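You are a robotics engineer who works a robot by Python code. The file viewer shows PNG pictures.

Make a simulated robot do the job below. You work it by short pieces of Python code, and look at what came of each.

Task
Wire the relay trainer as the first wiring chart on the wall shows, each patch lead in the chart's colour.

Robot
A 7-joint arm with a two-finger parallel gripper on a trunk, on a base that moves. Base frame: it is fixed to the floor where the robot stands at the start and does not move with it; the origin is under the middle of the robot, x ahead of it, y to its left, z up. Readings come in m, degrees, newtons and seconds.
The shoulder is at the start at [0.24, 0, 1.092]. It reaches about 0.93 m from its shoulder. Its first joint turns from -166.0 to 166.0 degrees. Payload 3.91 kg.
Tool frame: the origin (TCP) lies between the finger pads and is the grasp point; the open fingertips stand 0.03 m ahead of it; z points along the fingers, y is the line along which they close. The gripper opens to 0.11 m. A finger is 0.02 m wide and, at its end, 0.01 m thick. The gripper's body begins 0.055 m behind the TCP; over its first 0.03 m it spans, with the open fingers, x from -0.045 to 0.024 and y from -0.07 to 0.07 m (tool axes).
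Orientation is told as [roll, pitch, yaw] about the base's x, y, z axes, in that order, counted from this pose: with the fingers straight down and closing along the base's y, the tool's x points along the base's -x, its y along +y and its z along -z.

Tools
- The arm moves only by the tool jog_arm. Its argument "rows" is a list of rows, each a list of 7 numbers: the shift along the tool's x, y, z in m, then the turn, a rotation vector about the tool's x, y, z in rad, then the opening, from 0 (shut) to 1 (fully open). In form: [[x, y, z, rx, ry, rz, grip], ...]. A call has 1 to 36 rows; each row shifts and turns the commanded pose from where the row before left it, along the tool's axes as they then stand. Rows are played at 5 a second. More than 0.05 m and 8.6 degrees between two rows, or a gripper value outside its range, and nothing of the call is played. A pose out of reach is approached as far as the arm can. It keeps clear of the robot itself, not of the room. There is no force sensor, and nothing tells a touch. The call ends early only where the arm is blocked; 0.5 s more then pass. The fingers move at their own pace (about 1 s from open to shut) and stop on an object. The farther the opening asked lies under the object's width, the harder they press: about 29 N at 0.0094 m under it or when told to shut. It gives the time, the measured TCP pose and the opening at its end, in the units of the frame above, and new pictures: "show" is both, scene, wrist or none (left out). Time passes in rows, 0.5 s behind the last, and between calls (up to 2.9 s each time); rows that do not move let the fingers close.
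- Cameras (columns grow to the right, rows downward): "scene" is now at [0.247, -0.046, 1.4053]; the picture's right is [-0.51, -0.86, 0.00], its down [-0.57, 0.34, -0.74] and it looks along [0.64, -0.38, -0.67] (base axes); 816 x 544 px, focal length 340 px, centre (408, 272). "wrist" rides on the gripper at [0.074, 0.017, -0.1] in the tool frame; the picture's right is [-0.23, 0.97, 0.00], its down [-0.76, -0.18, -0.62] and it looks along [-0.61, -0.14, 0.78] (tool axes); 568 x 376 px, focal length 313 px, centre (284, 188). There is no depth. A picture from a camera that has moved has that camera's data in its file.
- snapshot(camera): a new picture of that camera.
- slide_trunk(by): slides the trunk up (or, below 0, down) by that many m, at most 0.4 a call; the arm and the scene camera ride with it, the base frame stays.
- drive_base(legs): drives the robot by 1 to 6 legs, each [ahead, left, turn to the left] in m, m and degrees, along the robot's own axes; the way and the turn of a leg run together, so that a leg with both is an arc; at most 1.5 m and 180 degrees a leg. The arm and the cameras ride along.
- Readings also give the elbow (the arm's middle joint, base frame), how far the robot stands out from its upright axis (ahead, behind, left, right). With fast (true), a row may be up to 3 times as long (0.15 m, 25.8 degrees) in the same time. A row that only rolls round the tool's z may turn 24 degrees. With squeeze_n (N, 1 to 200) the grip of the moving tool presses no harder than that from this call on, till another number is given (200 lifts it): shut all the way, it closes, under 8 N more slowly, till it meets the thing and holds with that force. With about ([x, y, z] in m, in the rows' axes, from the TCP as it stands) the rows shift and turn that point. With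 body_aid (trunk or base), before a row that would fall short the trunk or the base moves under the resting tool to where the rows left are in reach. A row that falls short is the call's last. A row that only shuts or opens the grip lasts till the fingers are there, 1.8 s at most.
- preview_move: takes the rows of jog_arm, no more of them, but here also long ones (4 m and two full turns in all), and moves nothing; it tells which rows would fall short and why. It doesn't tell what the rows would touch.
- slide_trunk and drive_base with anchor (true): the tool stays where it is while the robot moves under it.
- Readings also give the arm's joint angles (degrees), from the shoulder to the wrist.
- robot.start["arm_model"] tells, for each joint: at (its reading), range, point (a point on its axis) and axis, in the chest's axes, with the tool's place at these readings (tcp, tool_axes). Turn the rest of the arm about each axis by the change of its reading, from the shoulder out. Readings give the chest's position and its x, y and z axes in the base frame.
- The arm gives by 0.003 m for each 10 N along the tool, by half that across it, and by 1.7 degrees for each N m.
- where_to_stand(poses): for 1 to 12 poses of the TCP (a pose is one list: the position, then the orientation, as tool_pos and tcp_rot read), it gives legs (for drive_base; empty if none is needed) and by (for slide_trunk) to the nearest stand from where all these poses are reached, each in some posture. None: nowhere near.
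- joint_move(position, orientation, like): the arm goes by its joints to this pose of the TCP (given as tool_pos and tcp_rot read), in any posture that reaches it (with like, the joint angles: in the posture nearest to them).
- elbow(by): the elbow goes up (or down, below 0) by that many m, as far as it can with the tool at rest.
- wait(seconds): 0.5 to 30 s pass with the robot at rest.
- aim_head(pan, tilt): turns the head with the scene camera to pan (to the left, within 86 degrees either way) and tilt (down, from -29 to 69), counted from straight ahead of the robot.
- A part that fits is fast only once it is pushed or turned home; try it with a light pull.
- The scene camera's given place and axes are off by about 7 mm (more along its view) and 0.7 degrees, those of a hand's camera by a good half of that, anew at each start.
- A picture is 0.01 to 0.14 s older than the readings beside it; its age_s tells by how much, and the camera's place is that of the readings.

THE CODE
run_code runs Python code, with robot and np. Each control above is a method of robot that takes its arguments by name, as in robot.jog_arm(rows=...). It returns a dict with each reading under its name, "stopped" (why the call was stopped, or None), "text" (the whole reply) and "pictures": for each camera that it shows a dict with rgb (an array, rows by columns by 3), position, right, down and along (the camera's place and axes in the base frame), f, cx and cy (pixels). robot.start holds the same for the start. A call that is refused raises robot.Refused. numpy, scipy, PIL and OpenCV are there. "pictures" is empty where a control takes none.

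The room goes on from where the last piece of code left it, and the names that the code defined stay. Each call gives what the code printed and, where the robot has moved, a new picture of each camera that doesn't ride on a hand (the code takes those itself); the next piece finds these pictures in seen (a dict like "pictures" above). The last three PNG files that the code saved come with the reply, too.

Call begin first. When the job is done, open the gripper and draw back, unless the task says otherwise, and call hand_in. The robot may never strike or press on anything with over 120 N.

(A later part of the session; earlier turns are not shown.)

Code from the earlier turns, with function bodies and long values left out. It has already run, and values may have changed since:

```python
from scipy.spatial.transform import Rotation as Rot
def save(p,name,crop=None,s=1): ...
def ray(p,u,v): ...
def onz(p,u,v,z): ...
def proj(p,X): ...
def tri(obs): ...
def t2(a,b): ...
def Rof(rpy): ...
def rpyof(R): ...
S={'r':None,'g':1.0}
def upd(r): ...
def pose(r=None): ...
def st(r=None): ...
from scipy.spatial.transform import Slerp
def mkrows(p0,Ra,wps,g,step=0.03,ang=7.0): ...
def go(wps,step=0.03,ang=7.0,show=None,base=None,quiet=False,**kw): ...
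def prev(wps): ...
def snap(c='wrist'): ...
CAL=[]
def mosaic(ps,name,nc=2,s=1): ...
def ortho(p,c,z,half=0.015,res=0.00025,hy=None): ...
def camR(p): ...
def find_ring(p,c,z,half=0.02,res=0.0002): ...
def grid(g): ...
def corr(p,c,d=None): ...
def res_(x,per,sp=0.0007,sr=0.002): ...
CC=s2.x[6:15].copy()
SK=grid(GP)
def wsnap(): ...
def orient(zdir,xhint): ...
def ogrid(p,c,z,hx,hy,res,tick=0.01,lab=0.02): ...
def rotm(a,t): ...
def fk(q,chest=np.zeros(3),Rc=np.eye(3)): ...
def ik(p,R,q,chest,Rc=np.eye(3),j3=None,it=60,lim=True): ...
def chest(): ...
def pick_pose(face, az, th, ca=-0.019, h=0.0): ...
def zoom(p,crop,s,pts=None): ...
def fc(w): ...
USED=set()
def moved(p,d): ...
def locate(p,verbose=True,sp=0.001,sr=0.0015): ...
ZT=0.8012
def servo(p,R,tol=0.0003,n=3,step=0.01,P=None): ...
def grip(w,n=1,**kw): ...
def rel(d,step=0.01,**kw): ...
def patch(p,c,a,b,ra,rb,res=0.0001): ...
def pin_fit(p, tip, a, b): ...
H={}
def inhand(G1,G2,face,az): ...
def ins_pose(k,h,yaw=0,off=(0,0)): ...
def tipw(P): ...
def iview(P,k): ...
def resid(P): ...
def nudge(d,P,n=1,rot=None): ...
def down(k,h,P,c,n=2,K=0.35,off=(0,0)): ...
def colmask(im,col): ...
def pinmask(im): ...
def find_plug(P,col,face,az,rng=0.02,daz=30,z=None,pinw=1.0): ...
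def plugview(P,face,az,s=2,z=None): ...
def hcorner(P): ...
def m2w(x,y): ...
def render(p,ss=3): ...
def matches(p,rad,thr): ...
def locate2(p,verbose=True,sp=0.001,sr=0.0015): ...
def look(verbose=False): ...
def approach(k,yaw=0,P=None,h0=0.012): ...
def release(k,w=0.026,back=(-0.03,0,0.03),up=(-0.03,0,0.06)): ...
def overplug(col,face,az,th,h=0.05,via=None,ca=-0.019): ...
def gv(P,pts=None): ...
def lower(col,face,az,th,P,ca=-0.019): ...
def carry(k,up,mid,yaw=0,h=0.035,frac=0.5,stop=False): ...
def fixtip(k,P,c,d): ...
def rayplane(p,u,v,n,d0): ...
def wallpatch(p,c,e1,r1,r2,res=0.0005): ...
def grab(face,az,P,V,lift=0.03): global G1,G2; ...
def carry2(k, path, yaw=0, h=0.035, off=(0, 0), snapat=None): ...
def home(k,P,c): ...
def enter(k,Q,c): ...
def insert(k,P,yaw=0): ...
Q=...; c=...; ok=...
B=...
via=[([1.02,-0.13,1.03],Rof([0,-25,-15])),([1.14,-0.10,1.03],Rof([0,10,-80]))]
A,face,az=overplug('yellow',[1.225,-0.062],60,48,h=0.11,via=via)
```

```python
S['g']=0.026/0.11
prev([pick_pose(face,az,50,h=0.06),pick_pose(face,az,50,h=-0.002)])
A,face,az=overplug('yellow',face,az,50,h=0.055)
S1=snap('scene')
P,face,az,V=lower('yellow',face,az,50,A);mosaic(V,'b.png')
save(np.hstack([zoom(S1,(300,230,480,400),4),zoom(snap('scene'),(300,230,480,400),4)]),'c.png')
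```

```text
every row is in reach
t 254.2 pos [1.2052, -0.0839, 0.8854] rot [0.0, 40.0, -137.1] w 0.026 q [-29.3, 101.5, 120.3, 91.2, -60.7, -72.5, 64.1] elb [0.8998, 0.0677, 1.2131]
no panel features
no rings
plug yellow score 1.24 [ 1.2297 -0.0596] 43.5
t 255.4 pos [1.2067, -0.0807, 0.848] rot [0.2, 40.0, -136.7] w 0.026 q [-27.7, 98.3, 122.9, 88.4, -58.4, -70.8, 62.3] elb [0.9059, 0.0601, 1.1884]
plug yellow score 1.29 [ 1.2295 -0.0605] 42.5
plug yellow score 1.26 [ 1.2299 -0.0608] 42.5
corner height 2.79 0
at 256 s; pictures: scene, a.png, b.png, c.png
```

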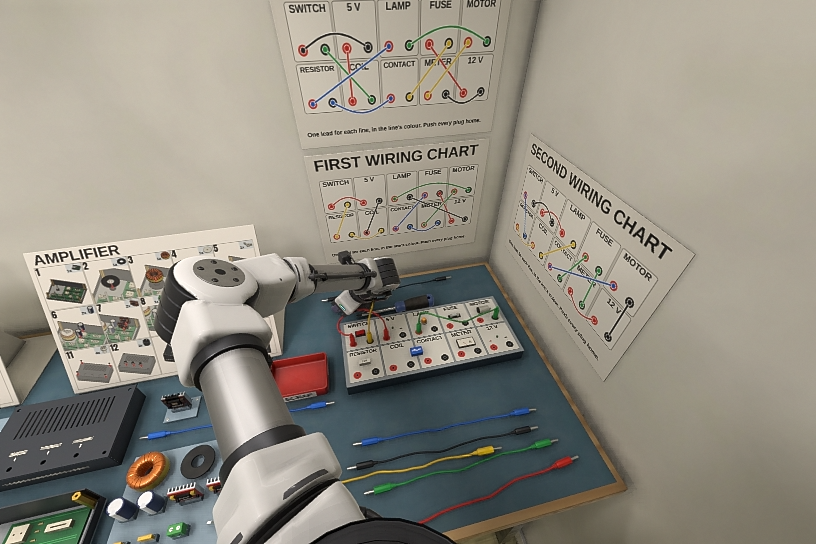

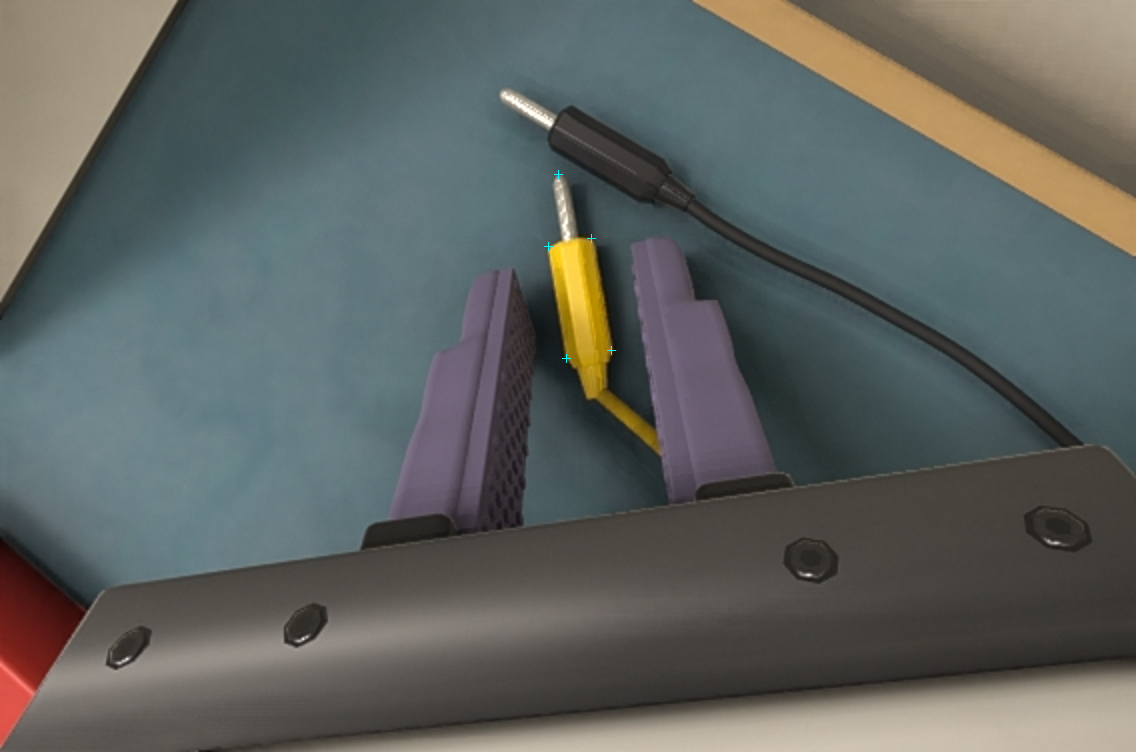

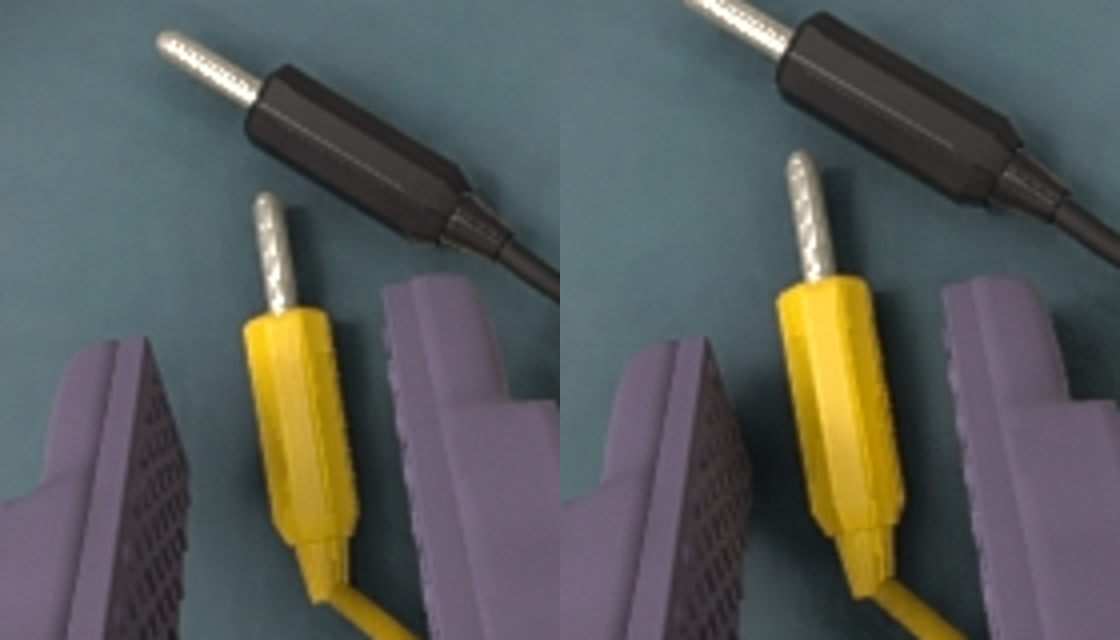

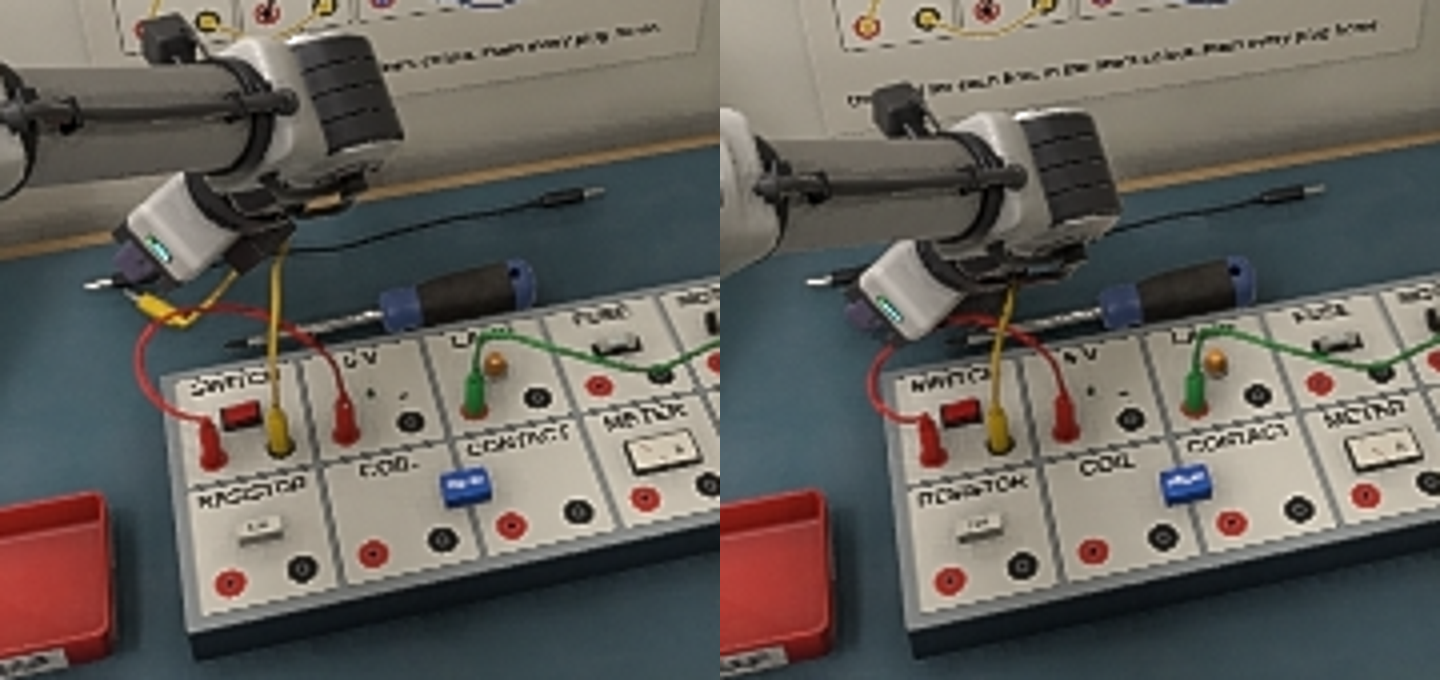

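```python
grab(face,az,P,V)
HP=np.array([[x,y,z] for x in(-.047,.026) for y in(-.072,.072) for z in(-.055,-.11)]+[[.076+a,.015+b,-.105+c_] for a in(-.022,.022) for b in(-.02,.02) for c_ in(-.022,.015)]+[[a,b,z] for a in(-.06,.06) for b in(-.06,.06) for z in(-.16,-.25)])
def sweep(wps,start=None):
    p,R=start or pose();out=[]
    for w in wps:
        sl=Slerp([0,1],Rot.from_matrix([R,w[1]]))
        for f in np.linspace(0,1,8):out.append(p+(np.array(w[0])-p)*f+HP@sl(f).as_matrix().T)
        p,R=np.array(w[0]),w[1]
    X=np.vstack(out);po=X[(X[:,0]>1.08)&(X[:,2]<1.15)]
    print('max x',X[:,0].max().round(3),'min y',X[:,1].min().round(3),'min z',X[:,2].min().round(3),'max y by poster',po[:,1].max().round(3) if len(po) else None)
def plan2(k,path,yaw=0,h=0.035,off=(0,0)):
    p1,R1=ins_pose(k,h,yaw,off);p,R=pose();sl=Slerp([0,1],Rot.from_matrix([R,R1]));rear=H['tip']-0.055*H['a']
    wps=[(np.array(q)-sl(f).as_matrix()@rear,sl(f).as_matrix()) for q,f in path]+[(p1,R1)];sweep(wps);prev(wps+[ins_pose(k,-0.024,yaw)])
path=[([1.17,-0.075,0.95],0),([1.07,-0.04,0.97],0.15),([0.995,-0.05,0.96],0.6)]
plan2('F0',path,-45)
print(onz(A,113/2,266/2,0.83),onz(corr(CAL[4],CC),541,126,ZT))
```

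```text
pinch 0.0106 2.88
no panel features
no rings
grip 0.0097 corner -1.53 sd 0.7
in hand [0.0223 0.0005 0.0494] [ 0.7629 -0.      0.6465] {'da': np.float64(1.75), 'db': np.float64(-0.3), 'ang': np.float64(-0.7), 'width': np.float64(3.9)} px [279.0771  83.4388]
in hand [0.0222 0.0001 0.0493] [ 0.7629 -0.      0.6465] {'da': np.float64(1.65), 'db': np.float64(0.35), 'ang': np.float64(2.1), 'width': np.float64(3.2)} px [278.3063  83.8231]
max x 1.245 min y -0.269 min z 0.871 max y by poster 0.014
every row is in reach
[1.1467 0.0707 0.83  ] [1.3558 0.1044 0.8012]
at 262 s; pictures: scene, b.png
```

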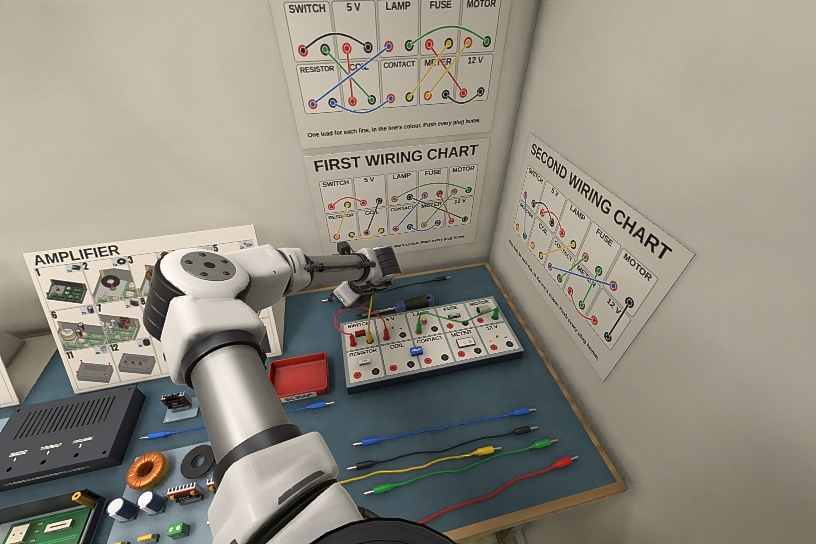

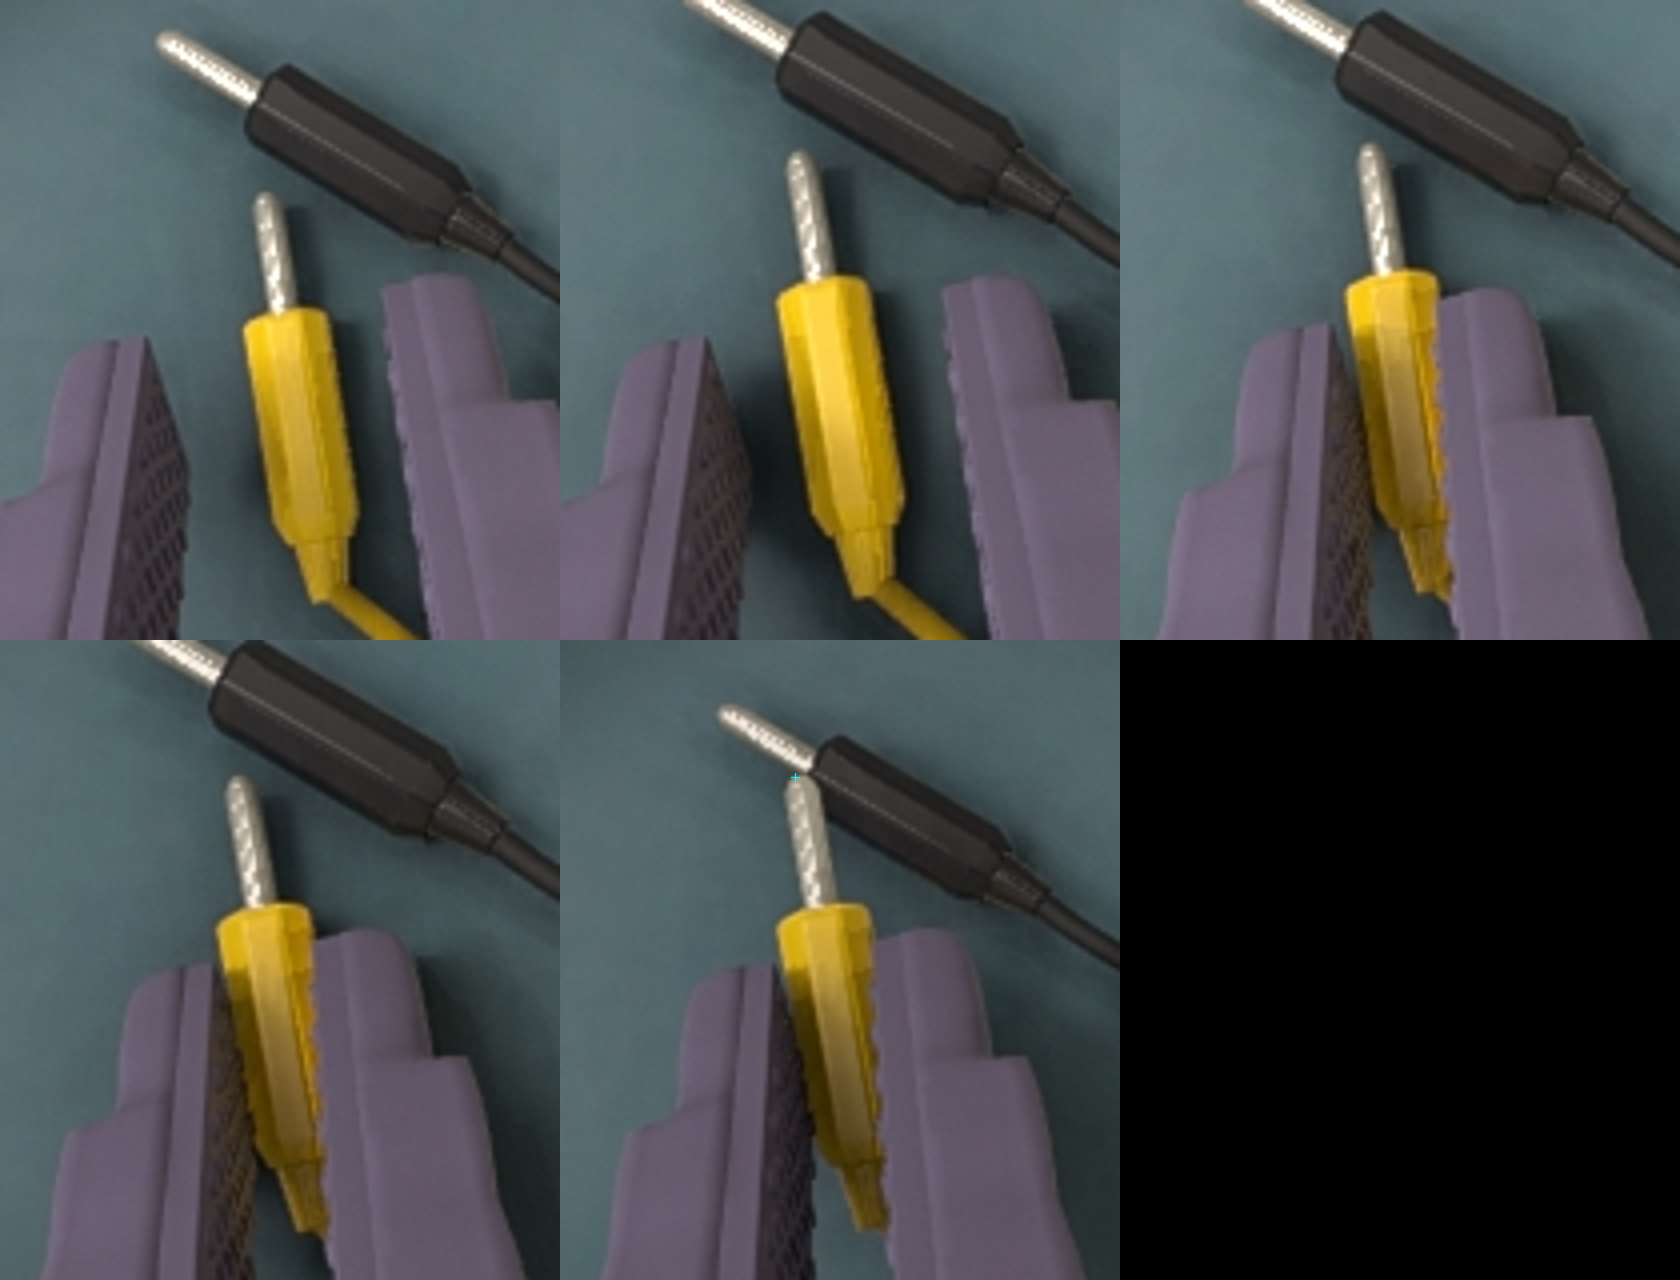

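```python
H['tip'][1]=0.0006
B=carry2('F0',path,yaw=-45,snapat=1)
```

```text
every row is in reach
t 263.4 pos [1.1764, -0.0681, 0.9716] rot [0.0, 40.1, -137.2] w 0.0097 q [-37.5, 109.1, 111.2, 101.4, -65.7, -78.0, 67.4] elb [0.868, 0.1044, 1.2623]
t 265.2 pos [1.0702, -0.0286, 0.9911] rot [10.7, 28.2, -120.4] w 0.0097 q [-58.1, 107.8, 98.2, 121.3, -71.3, -80.1, 55.9] elb [0.787, 0.1927, 1.2611]
t 267.2 pos [0.9893, -0.0274, 0.969] rot [19.4, -14.6, -85.5] w 0.0097 q [-81.6, 90.3, 90.0, 132.1, -81.8, -67.2, 30.8] elb [0.6594, 0.2726, 1.1555]
t 269.1 pos [0.9718, -0.0703, 0.9182] rot [0.7, -49.7, -45.8] w 0.0097 q [-97.1, 65.7, 102.4, 137.0, -69.0, -50.1, 6.4] elb [0.5672, 0.2471, 1.0074]
t 270.3 pos [0.9714, -0.0701, 0.918] rot [0.8, -49.7, -46.0] w 0.0097 q [-93.4, 79.4, 106.4, 137.1, -69.7, -37.2, -0.7] elb [0.5866, 0.2747, 1.0824]
28 of 28 features; corr [ 0.9  -0.41  0.15  0.46 -0.76  1.47] sd [0.15 0.11 0.13]
at 270 s; pictures: scene, b.png, a.png, c.png
```

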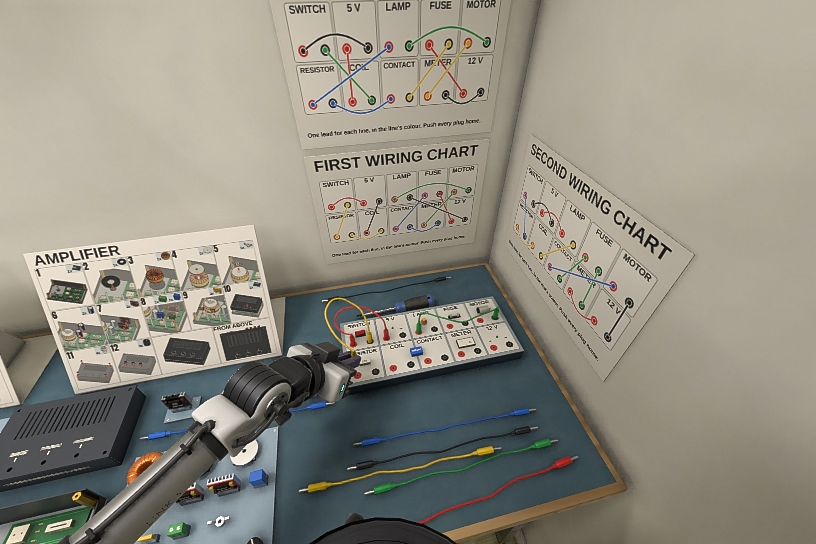

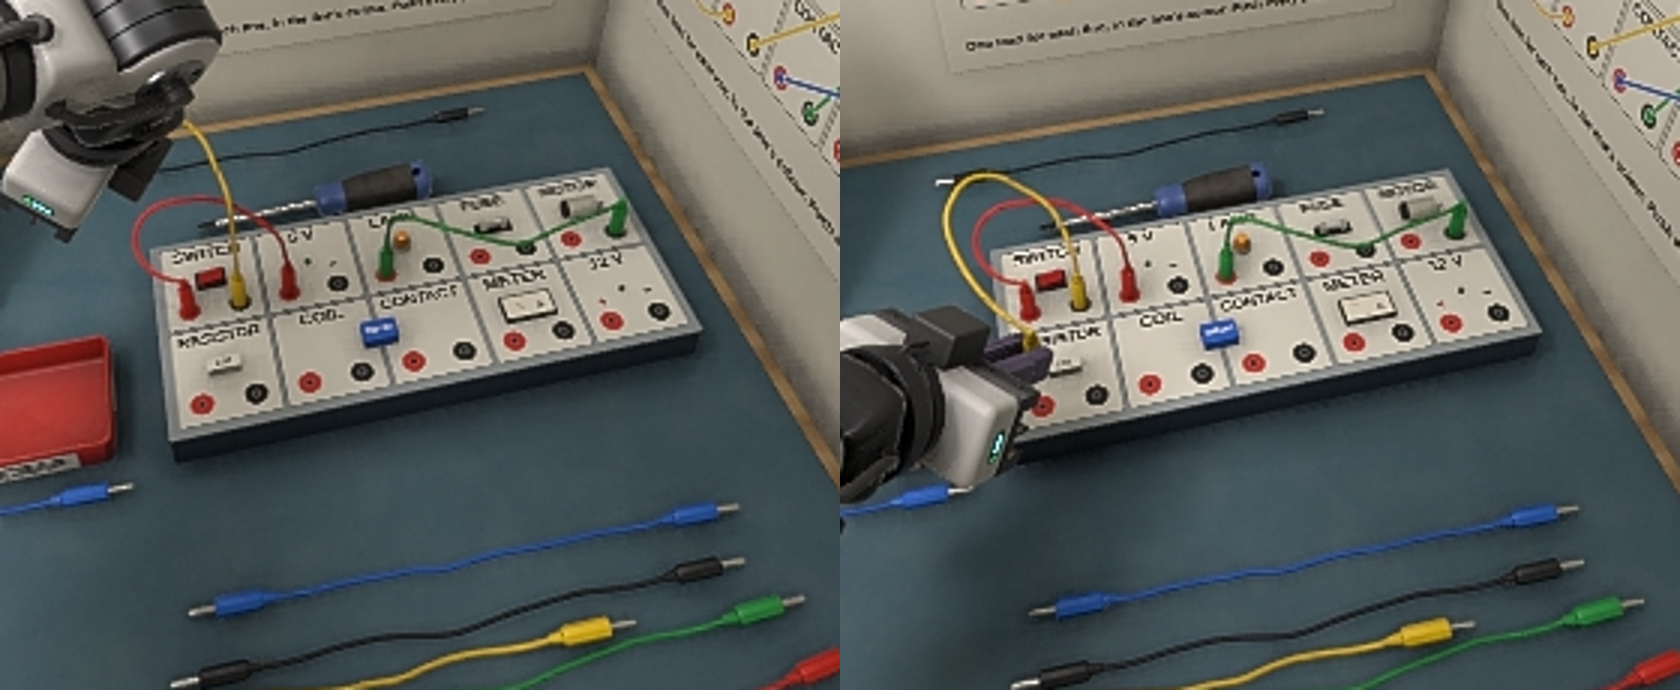

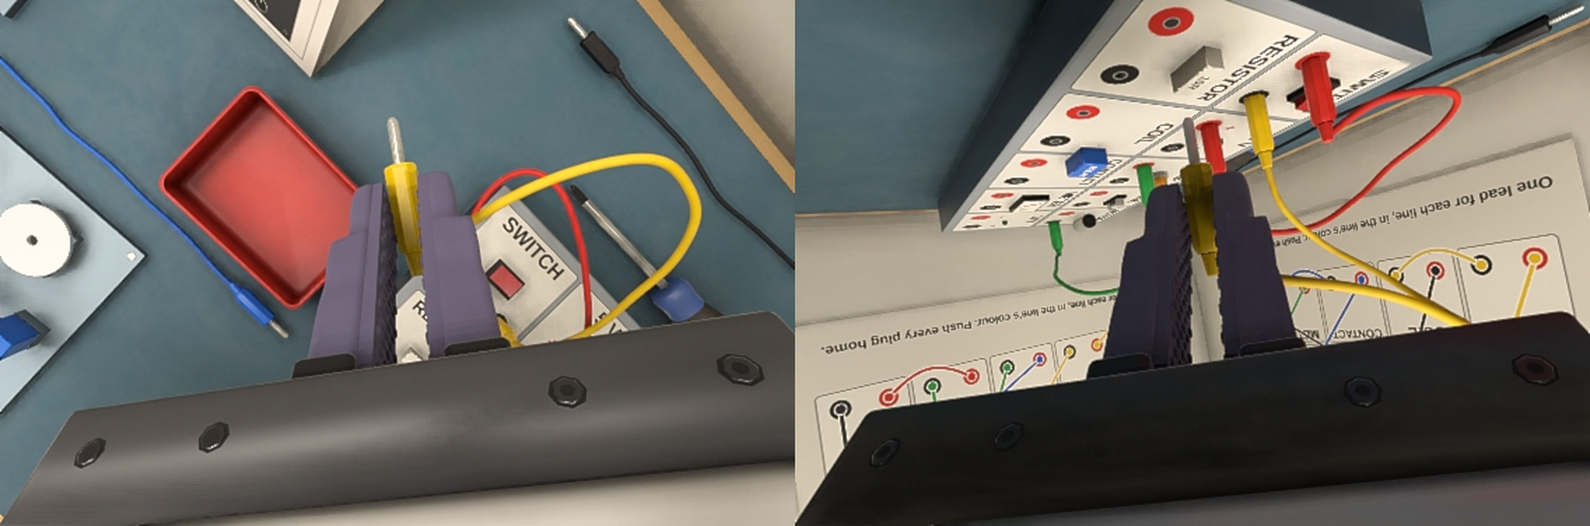

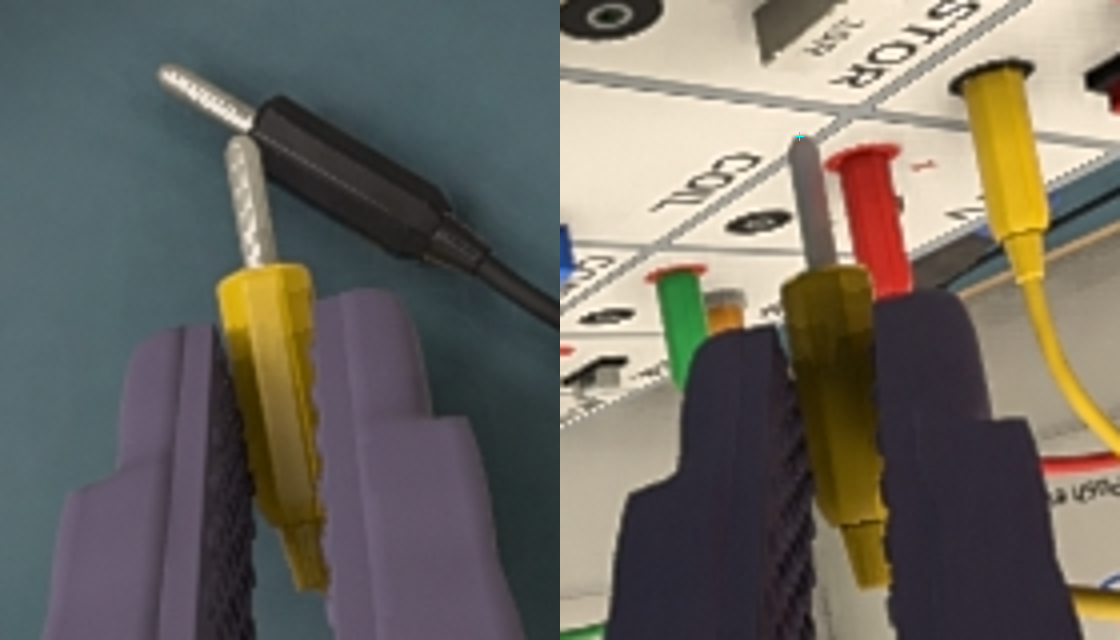

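```python
def release(k,w=0.024,d=0.04,up=0.06):
    USED.add(k);grip(w,2);p,R=pose();z=R[:,2]
    rel(-z*d,quiet=True);A=wsnap();rel(np.array([-z[0]*0.02,-z[1]*0.02,up]),step=0.02);B=wsnap();mosaic([A,B],'a.png',s=1.4);return A,B
upd(robot.elbow(by=0.05));st()
Q,c,ok=insert('F0',look(),yaw=-45);st()
if ok: A,B=release('F0')
```

```text
t 271.1 pos [0.971, -0.0703, 0.9175] rot [0.9, -49.6, -46.0] w 0.0097 q [-91.3, 85.7, 109.1, 137.0, -68.6, -30.9, -5.0] elb [0.5987, 0.2781, 1.1221]
tip at [-0.07  0.66 12.72] axis [0.21 0.01] 22
h 7.0: tip at [-0.1  -0.39  7.79] cmd [0. 0. 7.] axis [ 0.18 -0.03] 18 rings, w 0.0097
h 3.0: tip at [-0.15 -0.    2.8 ] cmd [0. 0. 3.] axis [ 0.18 -0.03] 13 rings, w 0.0097
h -4.0: tip at [ 0.17 -0.13 -4.29] cmd [ 0.  0. -4.] axis [ 0.25 -0.06] 10 rings, w 0.0097
h -11.0: tip at [  0.18   0.01 -10.65] cmd [  0.   0. -11.] axis [-0.01 -0.11] 8 rings, w 0.0097
h -17.0: tip at [  0.46  -0.49 -12.89] cmd [  0.   0. -17.] axis [ 0.4  -0.07] 6 rings, w 0.0097
h -22.5: tip at [  0.3   -0.13 -17.28] cmd [  0.    0.  -22.5] axis [ 0.45 -0.17] 4 rings, w 0.0097
h -24.8: tip at [  0.33  -0.2  -17.3 ] cmd [  0.    0.  -24.8] axis [ 0.64 -0.42] 3 rings, w 0.0097
h -18.1: tip at [  0.21  -0.35 -17.33] cmd [  0.    0.  -18.1] axis [ 0.06 -0.24] 4 rings, w 0.0097
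home
t 278.7 pos [0.9729, -0.0703, 0.8686] rot [-0.3, -49.9, -44.5] w 0.0097 q [-91.5, 80.0, 115.5, 133.3, -62.4, -29.1, -3.4] elb [0.5985, 0.2718, 1.0826]
t 282.2 pos [0.9392, -0.037, 0.9523] rot [-0.3, -49.9, -44.6] w 0.024 q [-99.3, 95.5, 107.3, 141.2, -84.3, -25.2, 5.5] elb [0.5494, 0.2824, 1.1829]
at 282 s; pictures: scene, b.png, c.png, a.png
```

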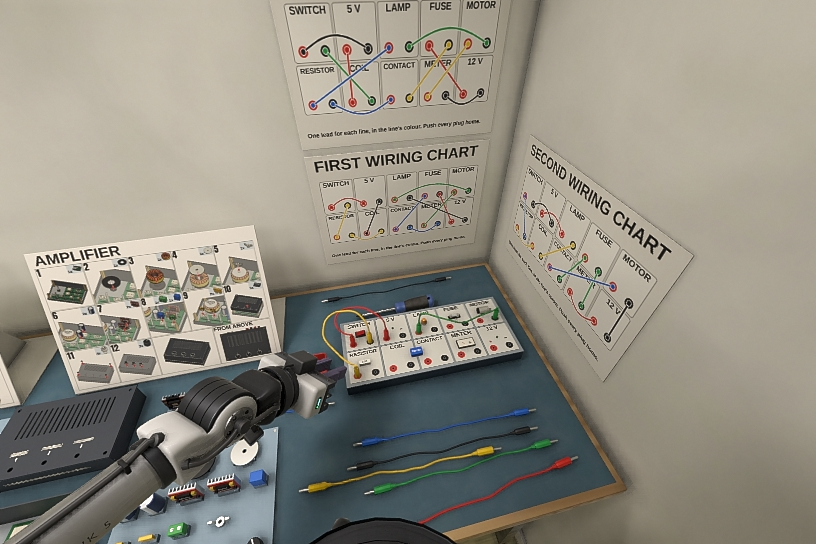

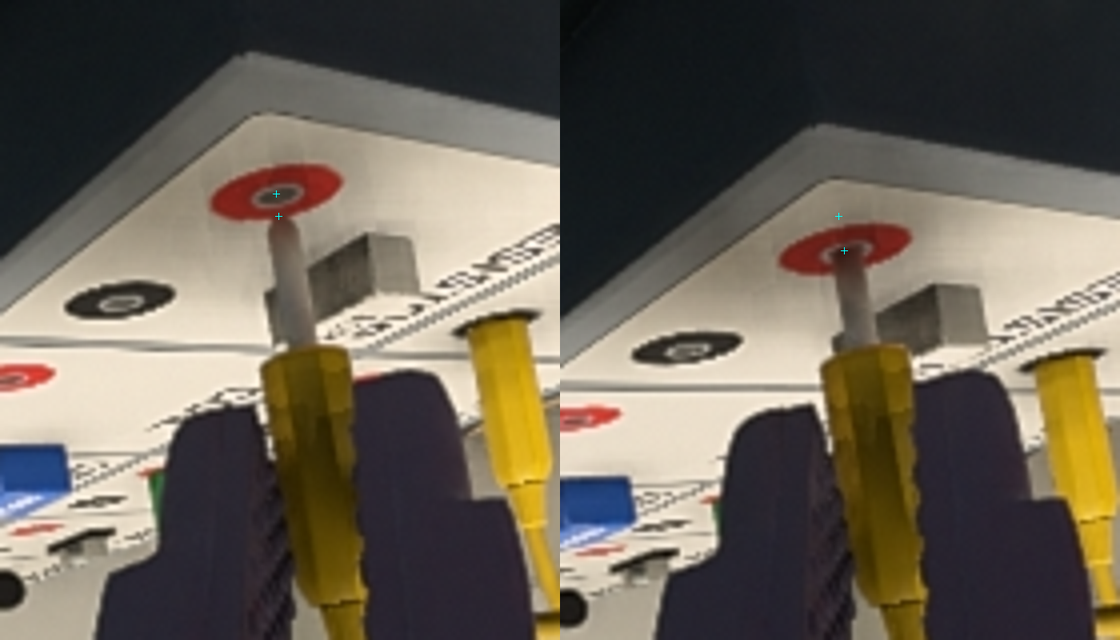

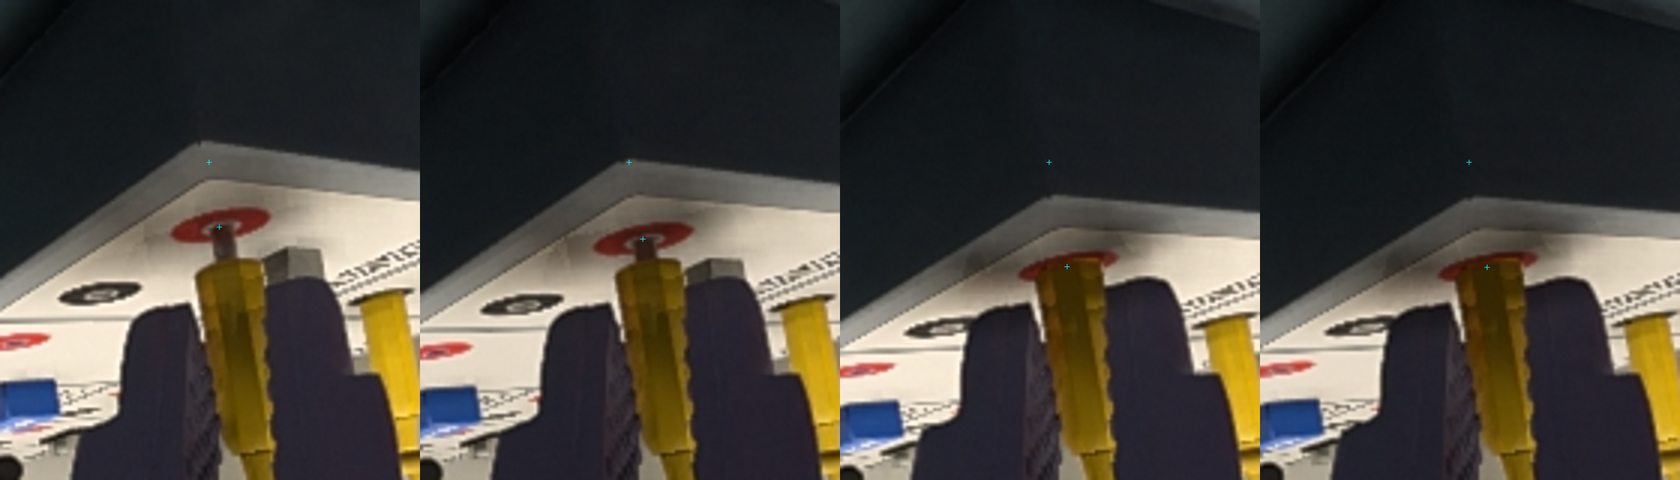

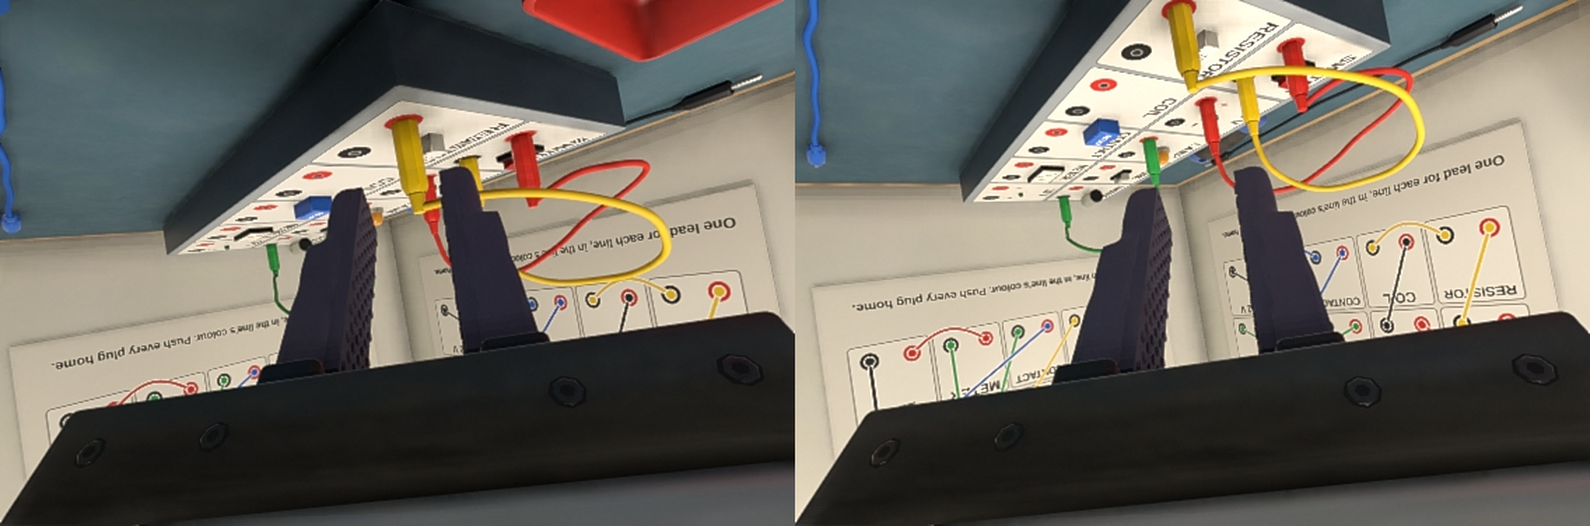

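```python
def vface(face,az,az2,c=0.017):
    u=lambda a:np.array([np.cos(np.radians(a)),np.sin(np.radians(a))])
    return np.array(face)-c*u(az)+c*u(az2)
face0=np.array([1.254,-0.374]);vf=vface(face0,-90,-62)
S['g']=0.038/0.11
via=[([0.96,-0.10,1.04],Rof([0,-25,-20])),([1.08,-0.25,1.05],Rof([0,10,50])),([1.19,-0.32,0.99],Rof([0,32,105]))]
wps=via+[pick_pose(vf,-62,50,h=0.06),pick_pose(vf,-62,50,h=0.0)];prev(wps);sweep(wps)
for w in via+[pick_pose(vf,-62,50,h=0.06)]:
    r=go([w])
    if r['elbow'][2]<1.09: upd(robot.elbow(by=0.06));st()
A=look(True);face0,az0,s=find_plug(A,'black',face0,-90);save(plugview(A,face0,az0),'a.png')
```

```text
every row is in reach
max x 1.304 min y -0.377 min z 0.843 max y by poster -0.128
t 283.7 pos [0.9611, -0.0996, 1.0396] rot [0.0, -24.8, -19.8] w 0.0376 q [-74.3, 108.2, 83.1, 139.8, -87.6, -63.8, -51.5] elb [0.7016, 0.2391, 1.2745]
t 286.4 pos [1.0818, -0.2524, 1.0488] rot [0.0, 10.2, 49.8] w 0.0376 q [-30.7, 106.0, 91.9, 90.3, -115.6, -84.8, -108.3] elb [0.8909, 0.0662, 1.2544]
t 288.8 pos [1.1888, -0.3182, 0.9922] rot [0.0, 31.9, 105.3] w 0.0376 q [-26.3, 96.2, 97.0, 78.9, -111.9, -55.4, -152.1] elb [0.9109, 0.0502, 1.1961]
t 290.2 pos [1.2478, -0.3453, 0.8918] rot [-0.2, 40.1, 117.7] w 0.0376 q [-19.6, 87.0, 102.5, 67.5, -106.4, -38.9, -157.6] elb [0.9219, 0.0102, 1.125]
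no panel features
no rings
plug black score 1.25 [ 1.252  -0.3717] -90.5
at 290 s; pictures: scene, a.png
```

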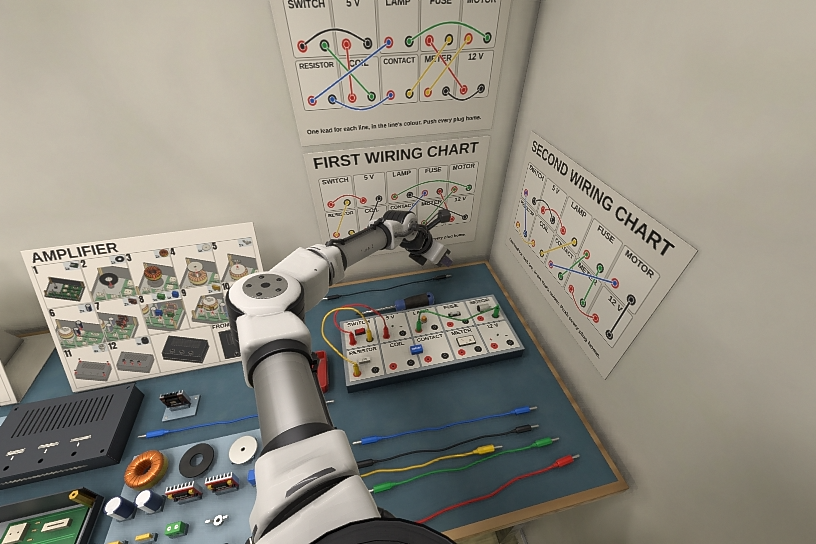

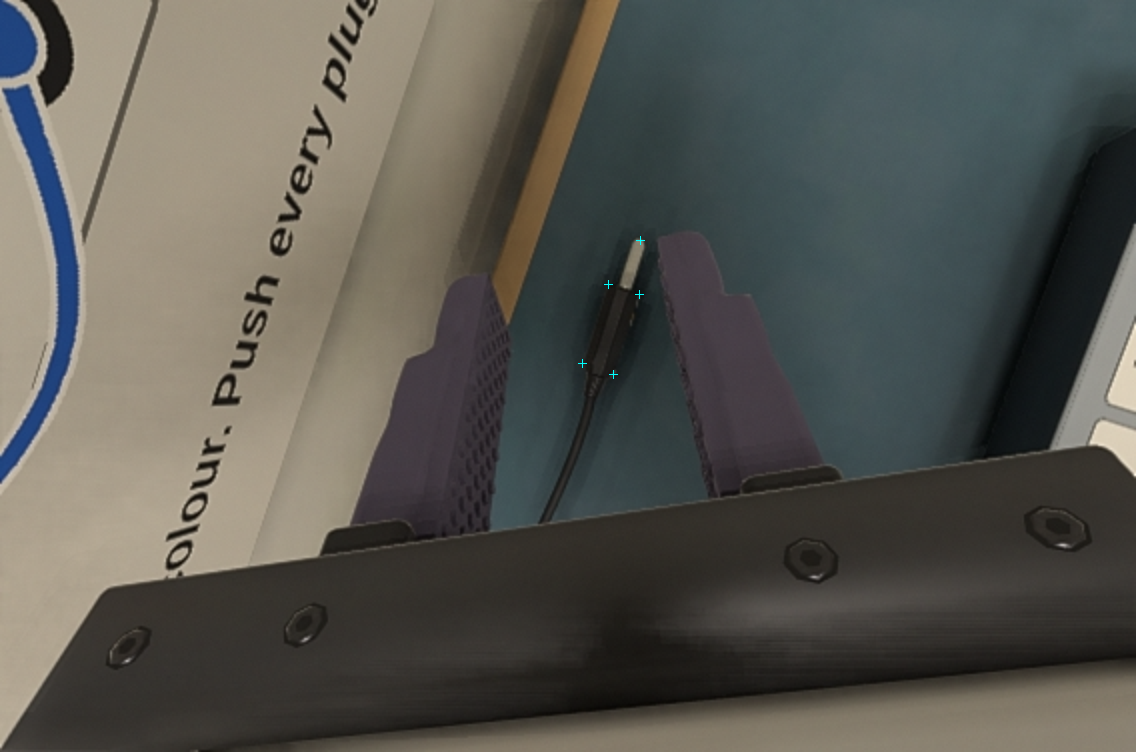

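```python
vf=vface(face0,az0,-62)
go([pick_pose(vf,-62,50,h=0.015)],step=0.012,base=A['toolc']);P=look();V=[gv(P)]
f,a_,s=find_plug(P,'black',face0,az0,rng=0.008,daz=10);vf=vface(f,a_,-62)
go([pick_pose(vf,-62,50,h=0.0012)],step=0.005,base=P['toolc']);P=look();V.append(gv(P))
grip(0,3,squeeze_n=8);st();P=look();V.append(gv(P))
rel([-0.012,0,0.0005],step=0.004);P=look();V.append(gv(P))
grip(0.026,2);P=look();V.append(gv(P));mosaic(V,'b.png',nc=3)
face,az,s=find_plug(P,'black',vf+[-0.012,0],-62,rng=0.01,daz=25);save(plugview(P,face,az),'a.png')
```

```text
t 291.6 pos [1.2459, -0.3436, 0.8442] rot [-0.3, 40.1, 117.6] w 0.0376 q [-18.7, 81.4, 103.3, 64.4, -104.2, -36.4, -154.8] elb [0.9207, 0.0036, 1.0975]
plug black score 1.25 [ 1.2533 -0.3736] -90.0
t 292.6 pos [1.2471, -0.3454, 0.831] rot [0.2, 39.6, 118.5] w 0.0376 q [-17.8, 80.1, 103.3, 62.7, -103.9, -36.2, -154.5] elb [0.9191, -0.0049, 1.0937]
t 295.3 pos [1.2468, -0.3451, 0.833] rot [0.1, 39.7, 118.3] w 0.0103 q [-17.9, 80.2, 103.3, 62.8, -103.8, -36.2, -154.6] elb [0.9177, -0.0037, 1.0935]
t 296.5 pos [1.2339, -0.3444, 0.8313] rot [0.0, 39.7, 118.3] w 0.0103 q [-19.3, 82.2, 106.0, 67.0, -103.6, -34.0, -157.9] elb [0.9209, 0.0048, 1.0998]
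plug black score 1.25 [ 1.2477 -0.3739] -71.0
at 297 s; pictures: scene, b.png, a.png
```

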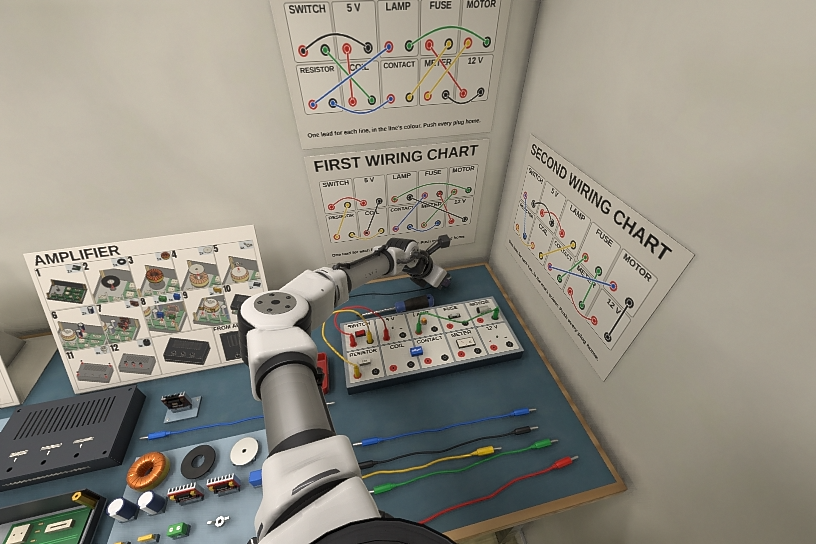

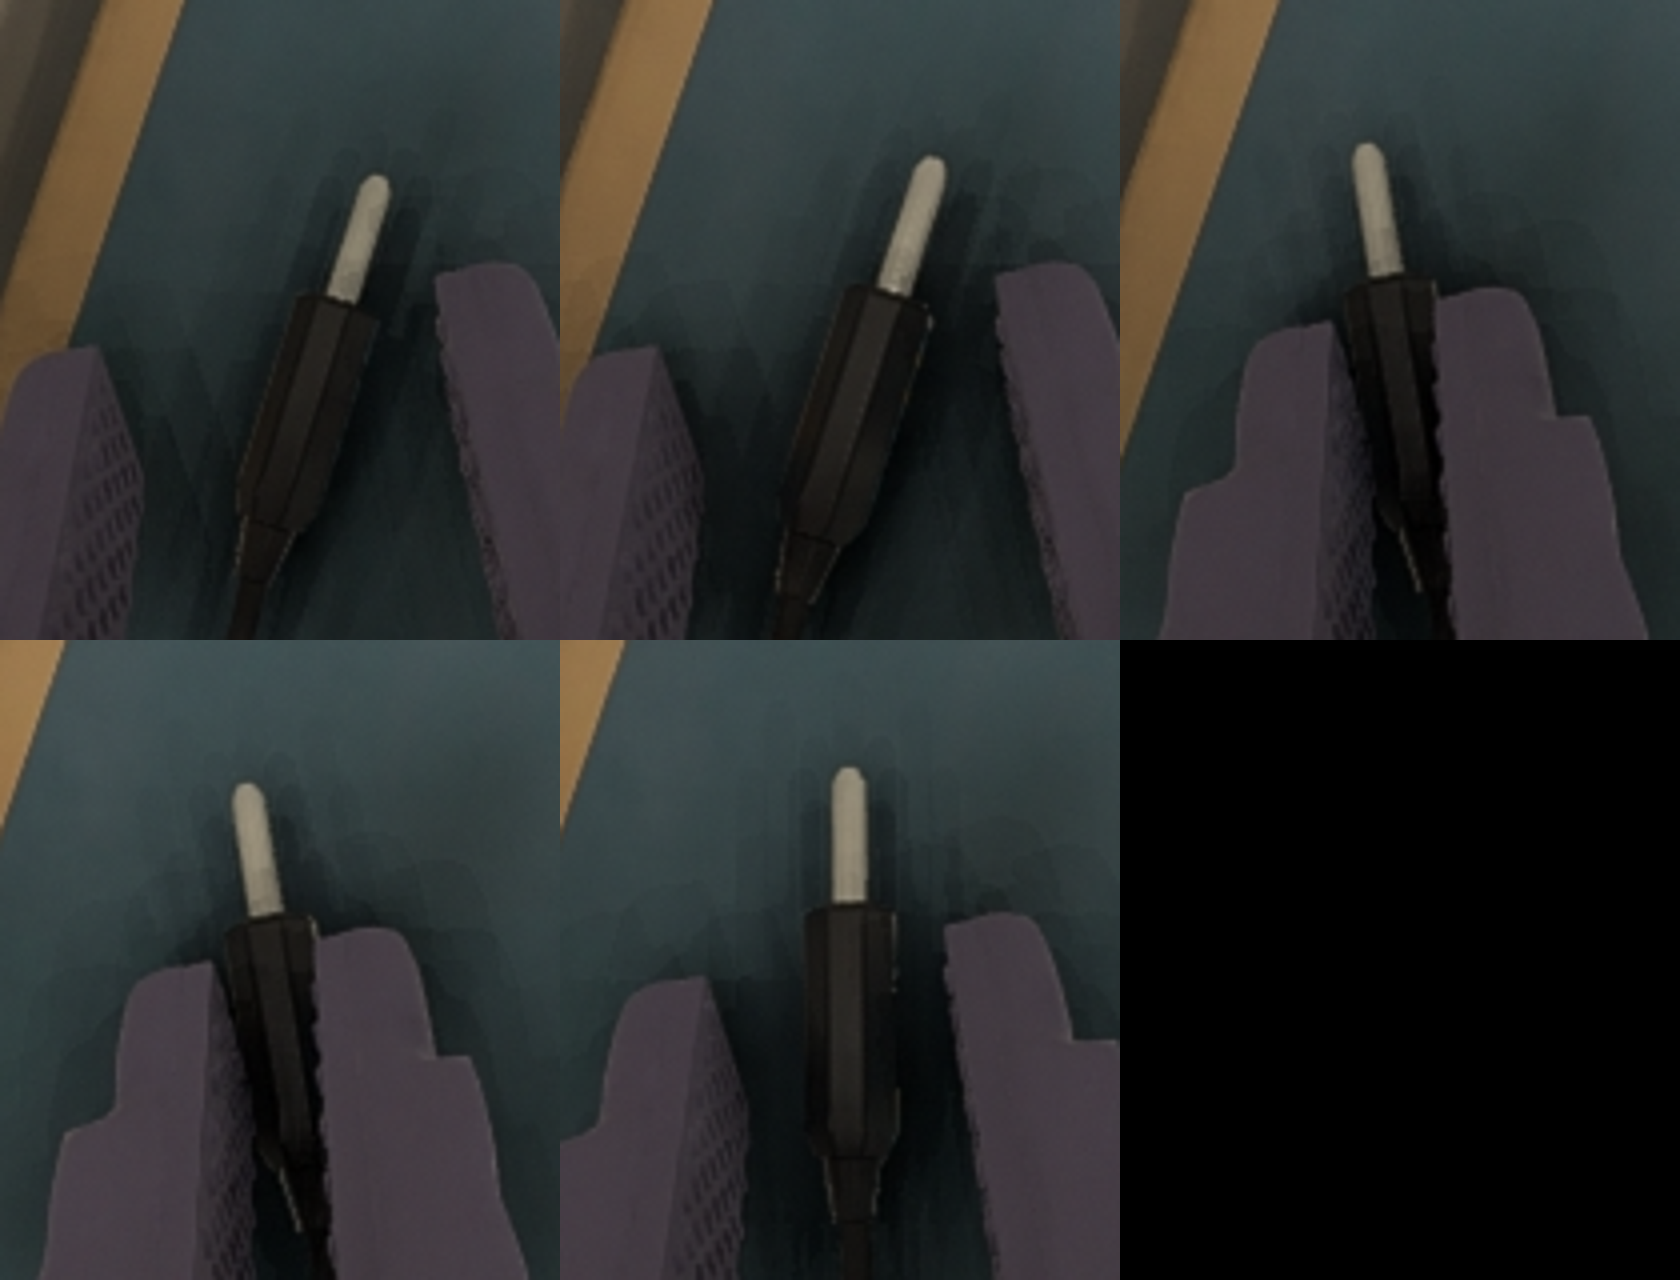

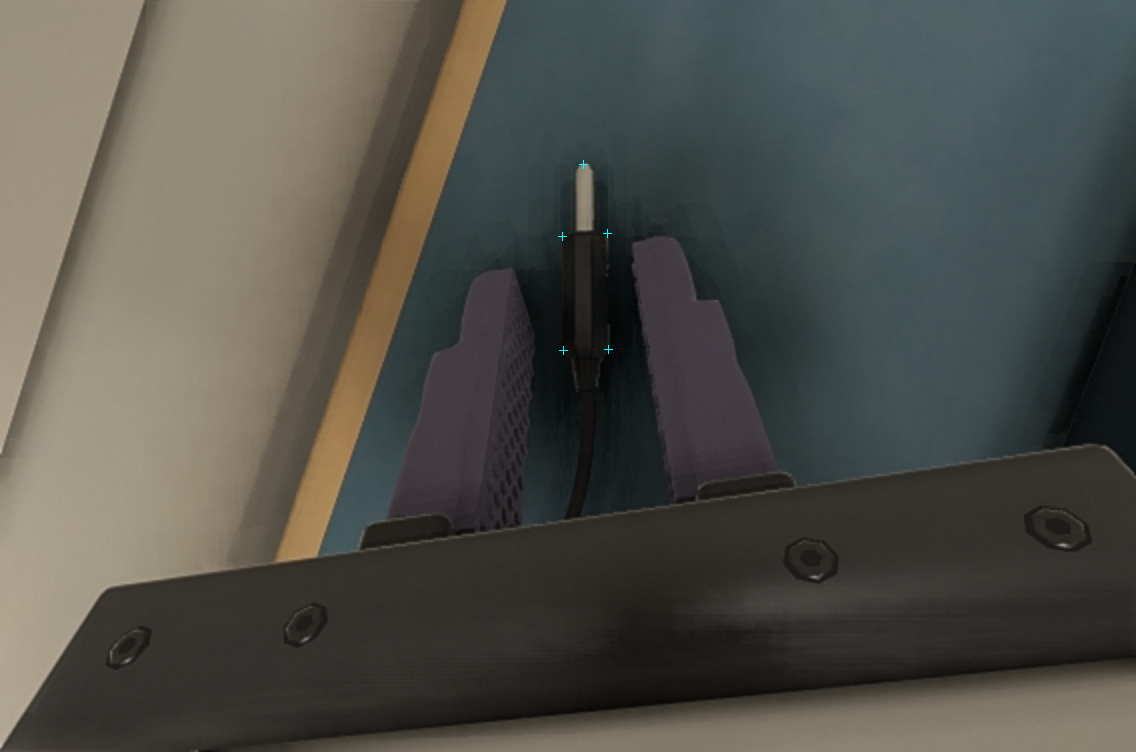

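```python
nudge([0,0,0.0018-hcorner(P)],P);P=look();V=[gv(P)]
grab(vface(face,az,-62),-62,P,V)
path=[([1.21,-0.31,0.93],0),([1.14,-0.23,0.95],0.25),([1.08,-0.20,0.95],0.6),([1.066,-0.202,0.94],0.92)]
plan2('B3',path,0)
```

```text
pinch 0.0103 1.73
no panel features
no rings
grip 0.0101 corner 0.45 sd 0.7
in hand [0.0231 0.0011 0.0508] [0.7642 0.     0.6449] {'da': np.float64(1.75), 'db': np.float64(-0.4), 'ang': np.float64(-0.7), 'width': np.float64(4.1)} px [279.7927  80.463 ]
in hand [0.0231 0.001  0.0508] [0.7642 0.     0.6449] {'da': np.float64(1.75), 'db': np.float64(-0.4), 'ang': np.float64(-0.8), 'width': np.float64(3.8)} px [279.7808  80.4657]
max x 1.289 min y -0.377 min z 0.87 max y by poster -0.095
every row is in reach
at 303 s; pictures: scene, b.png
```

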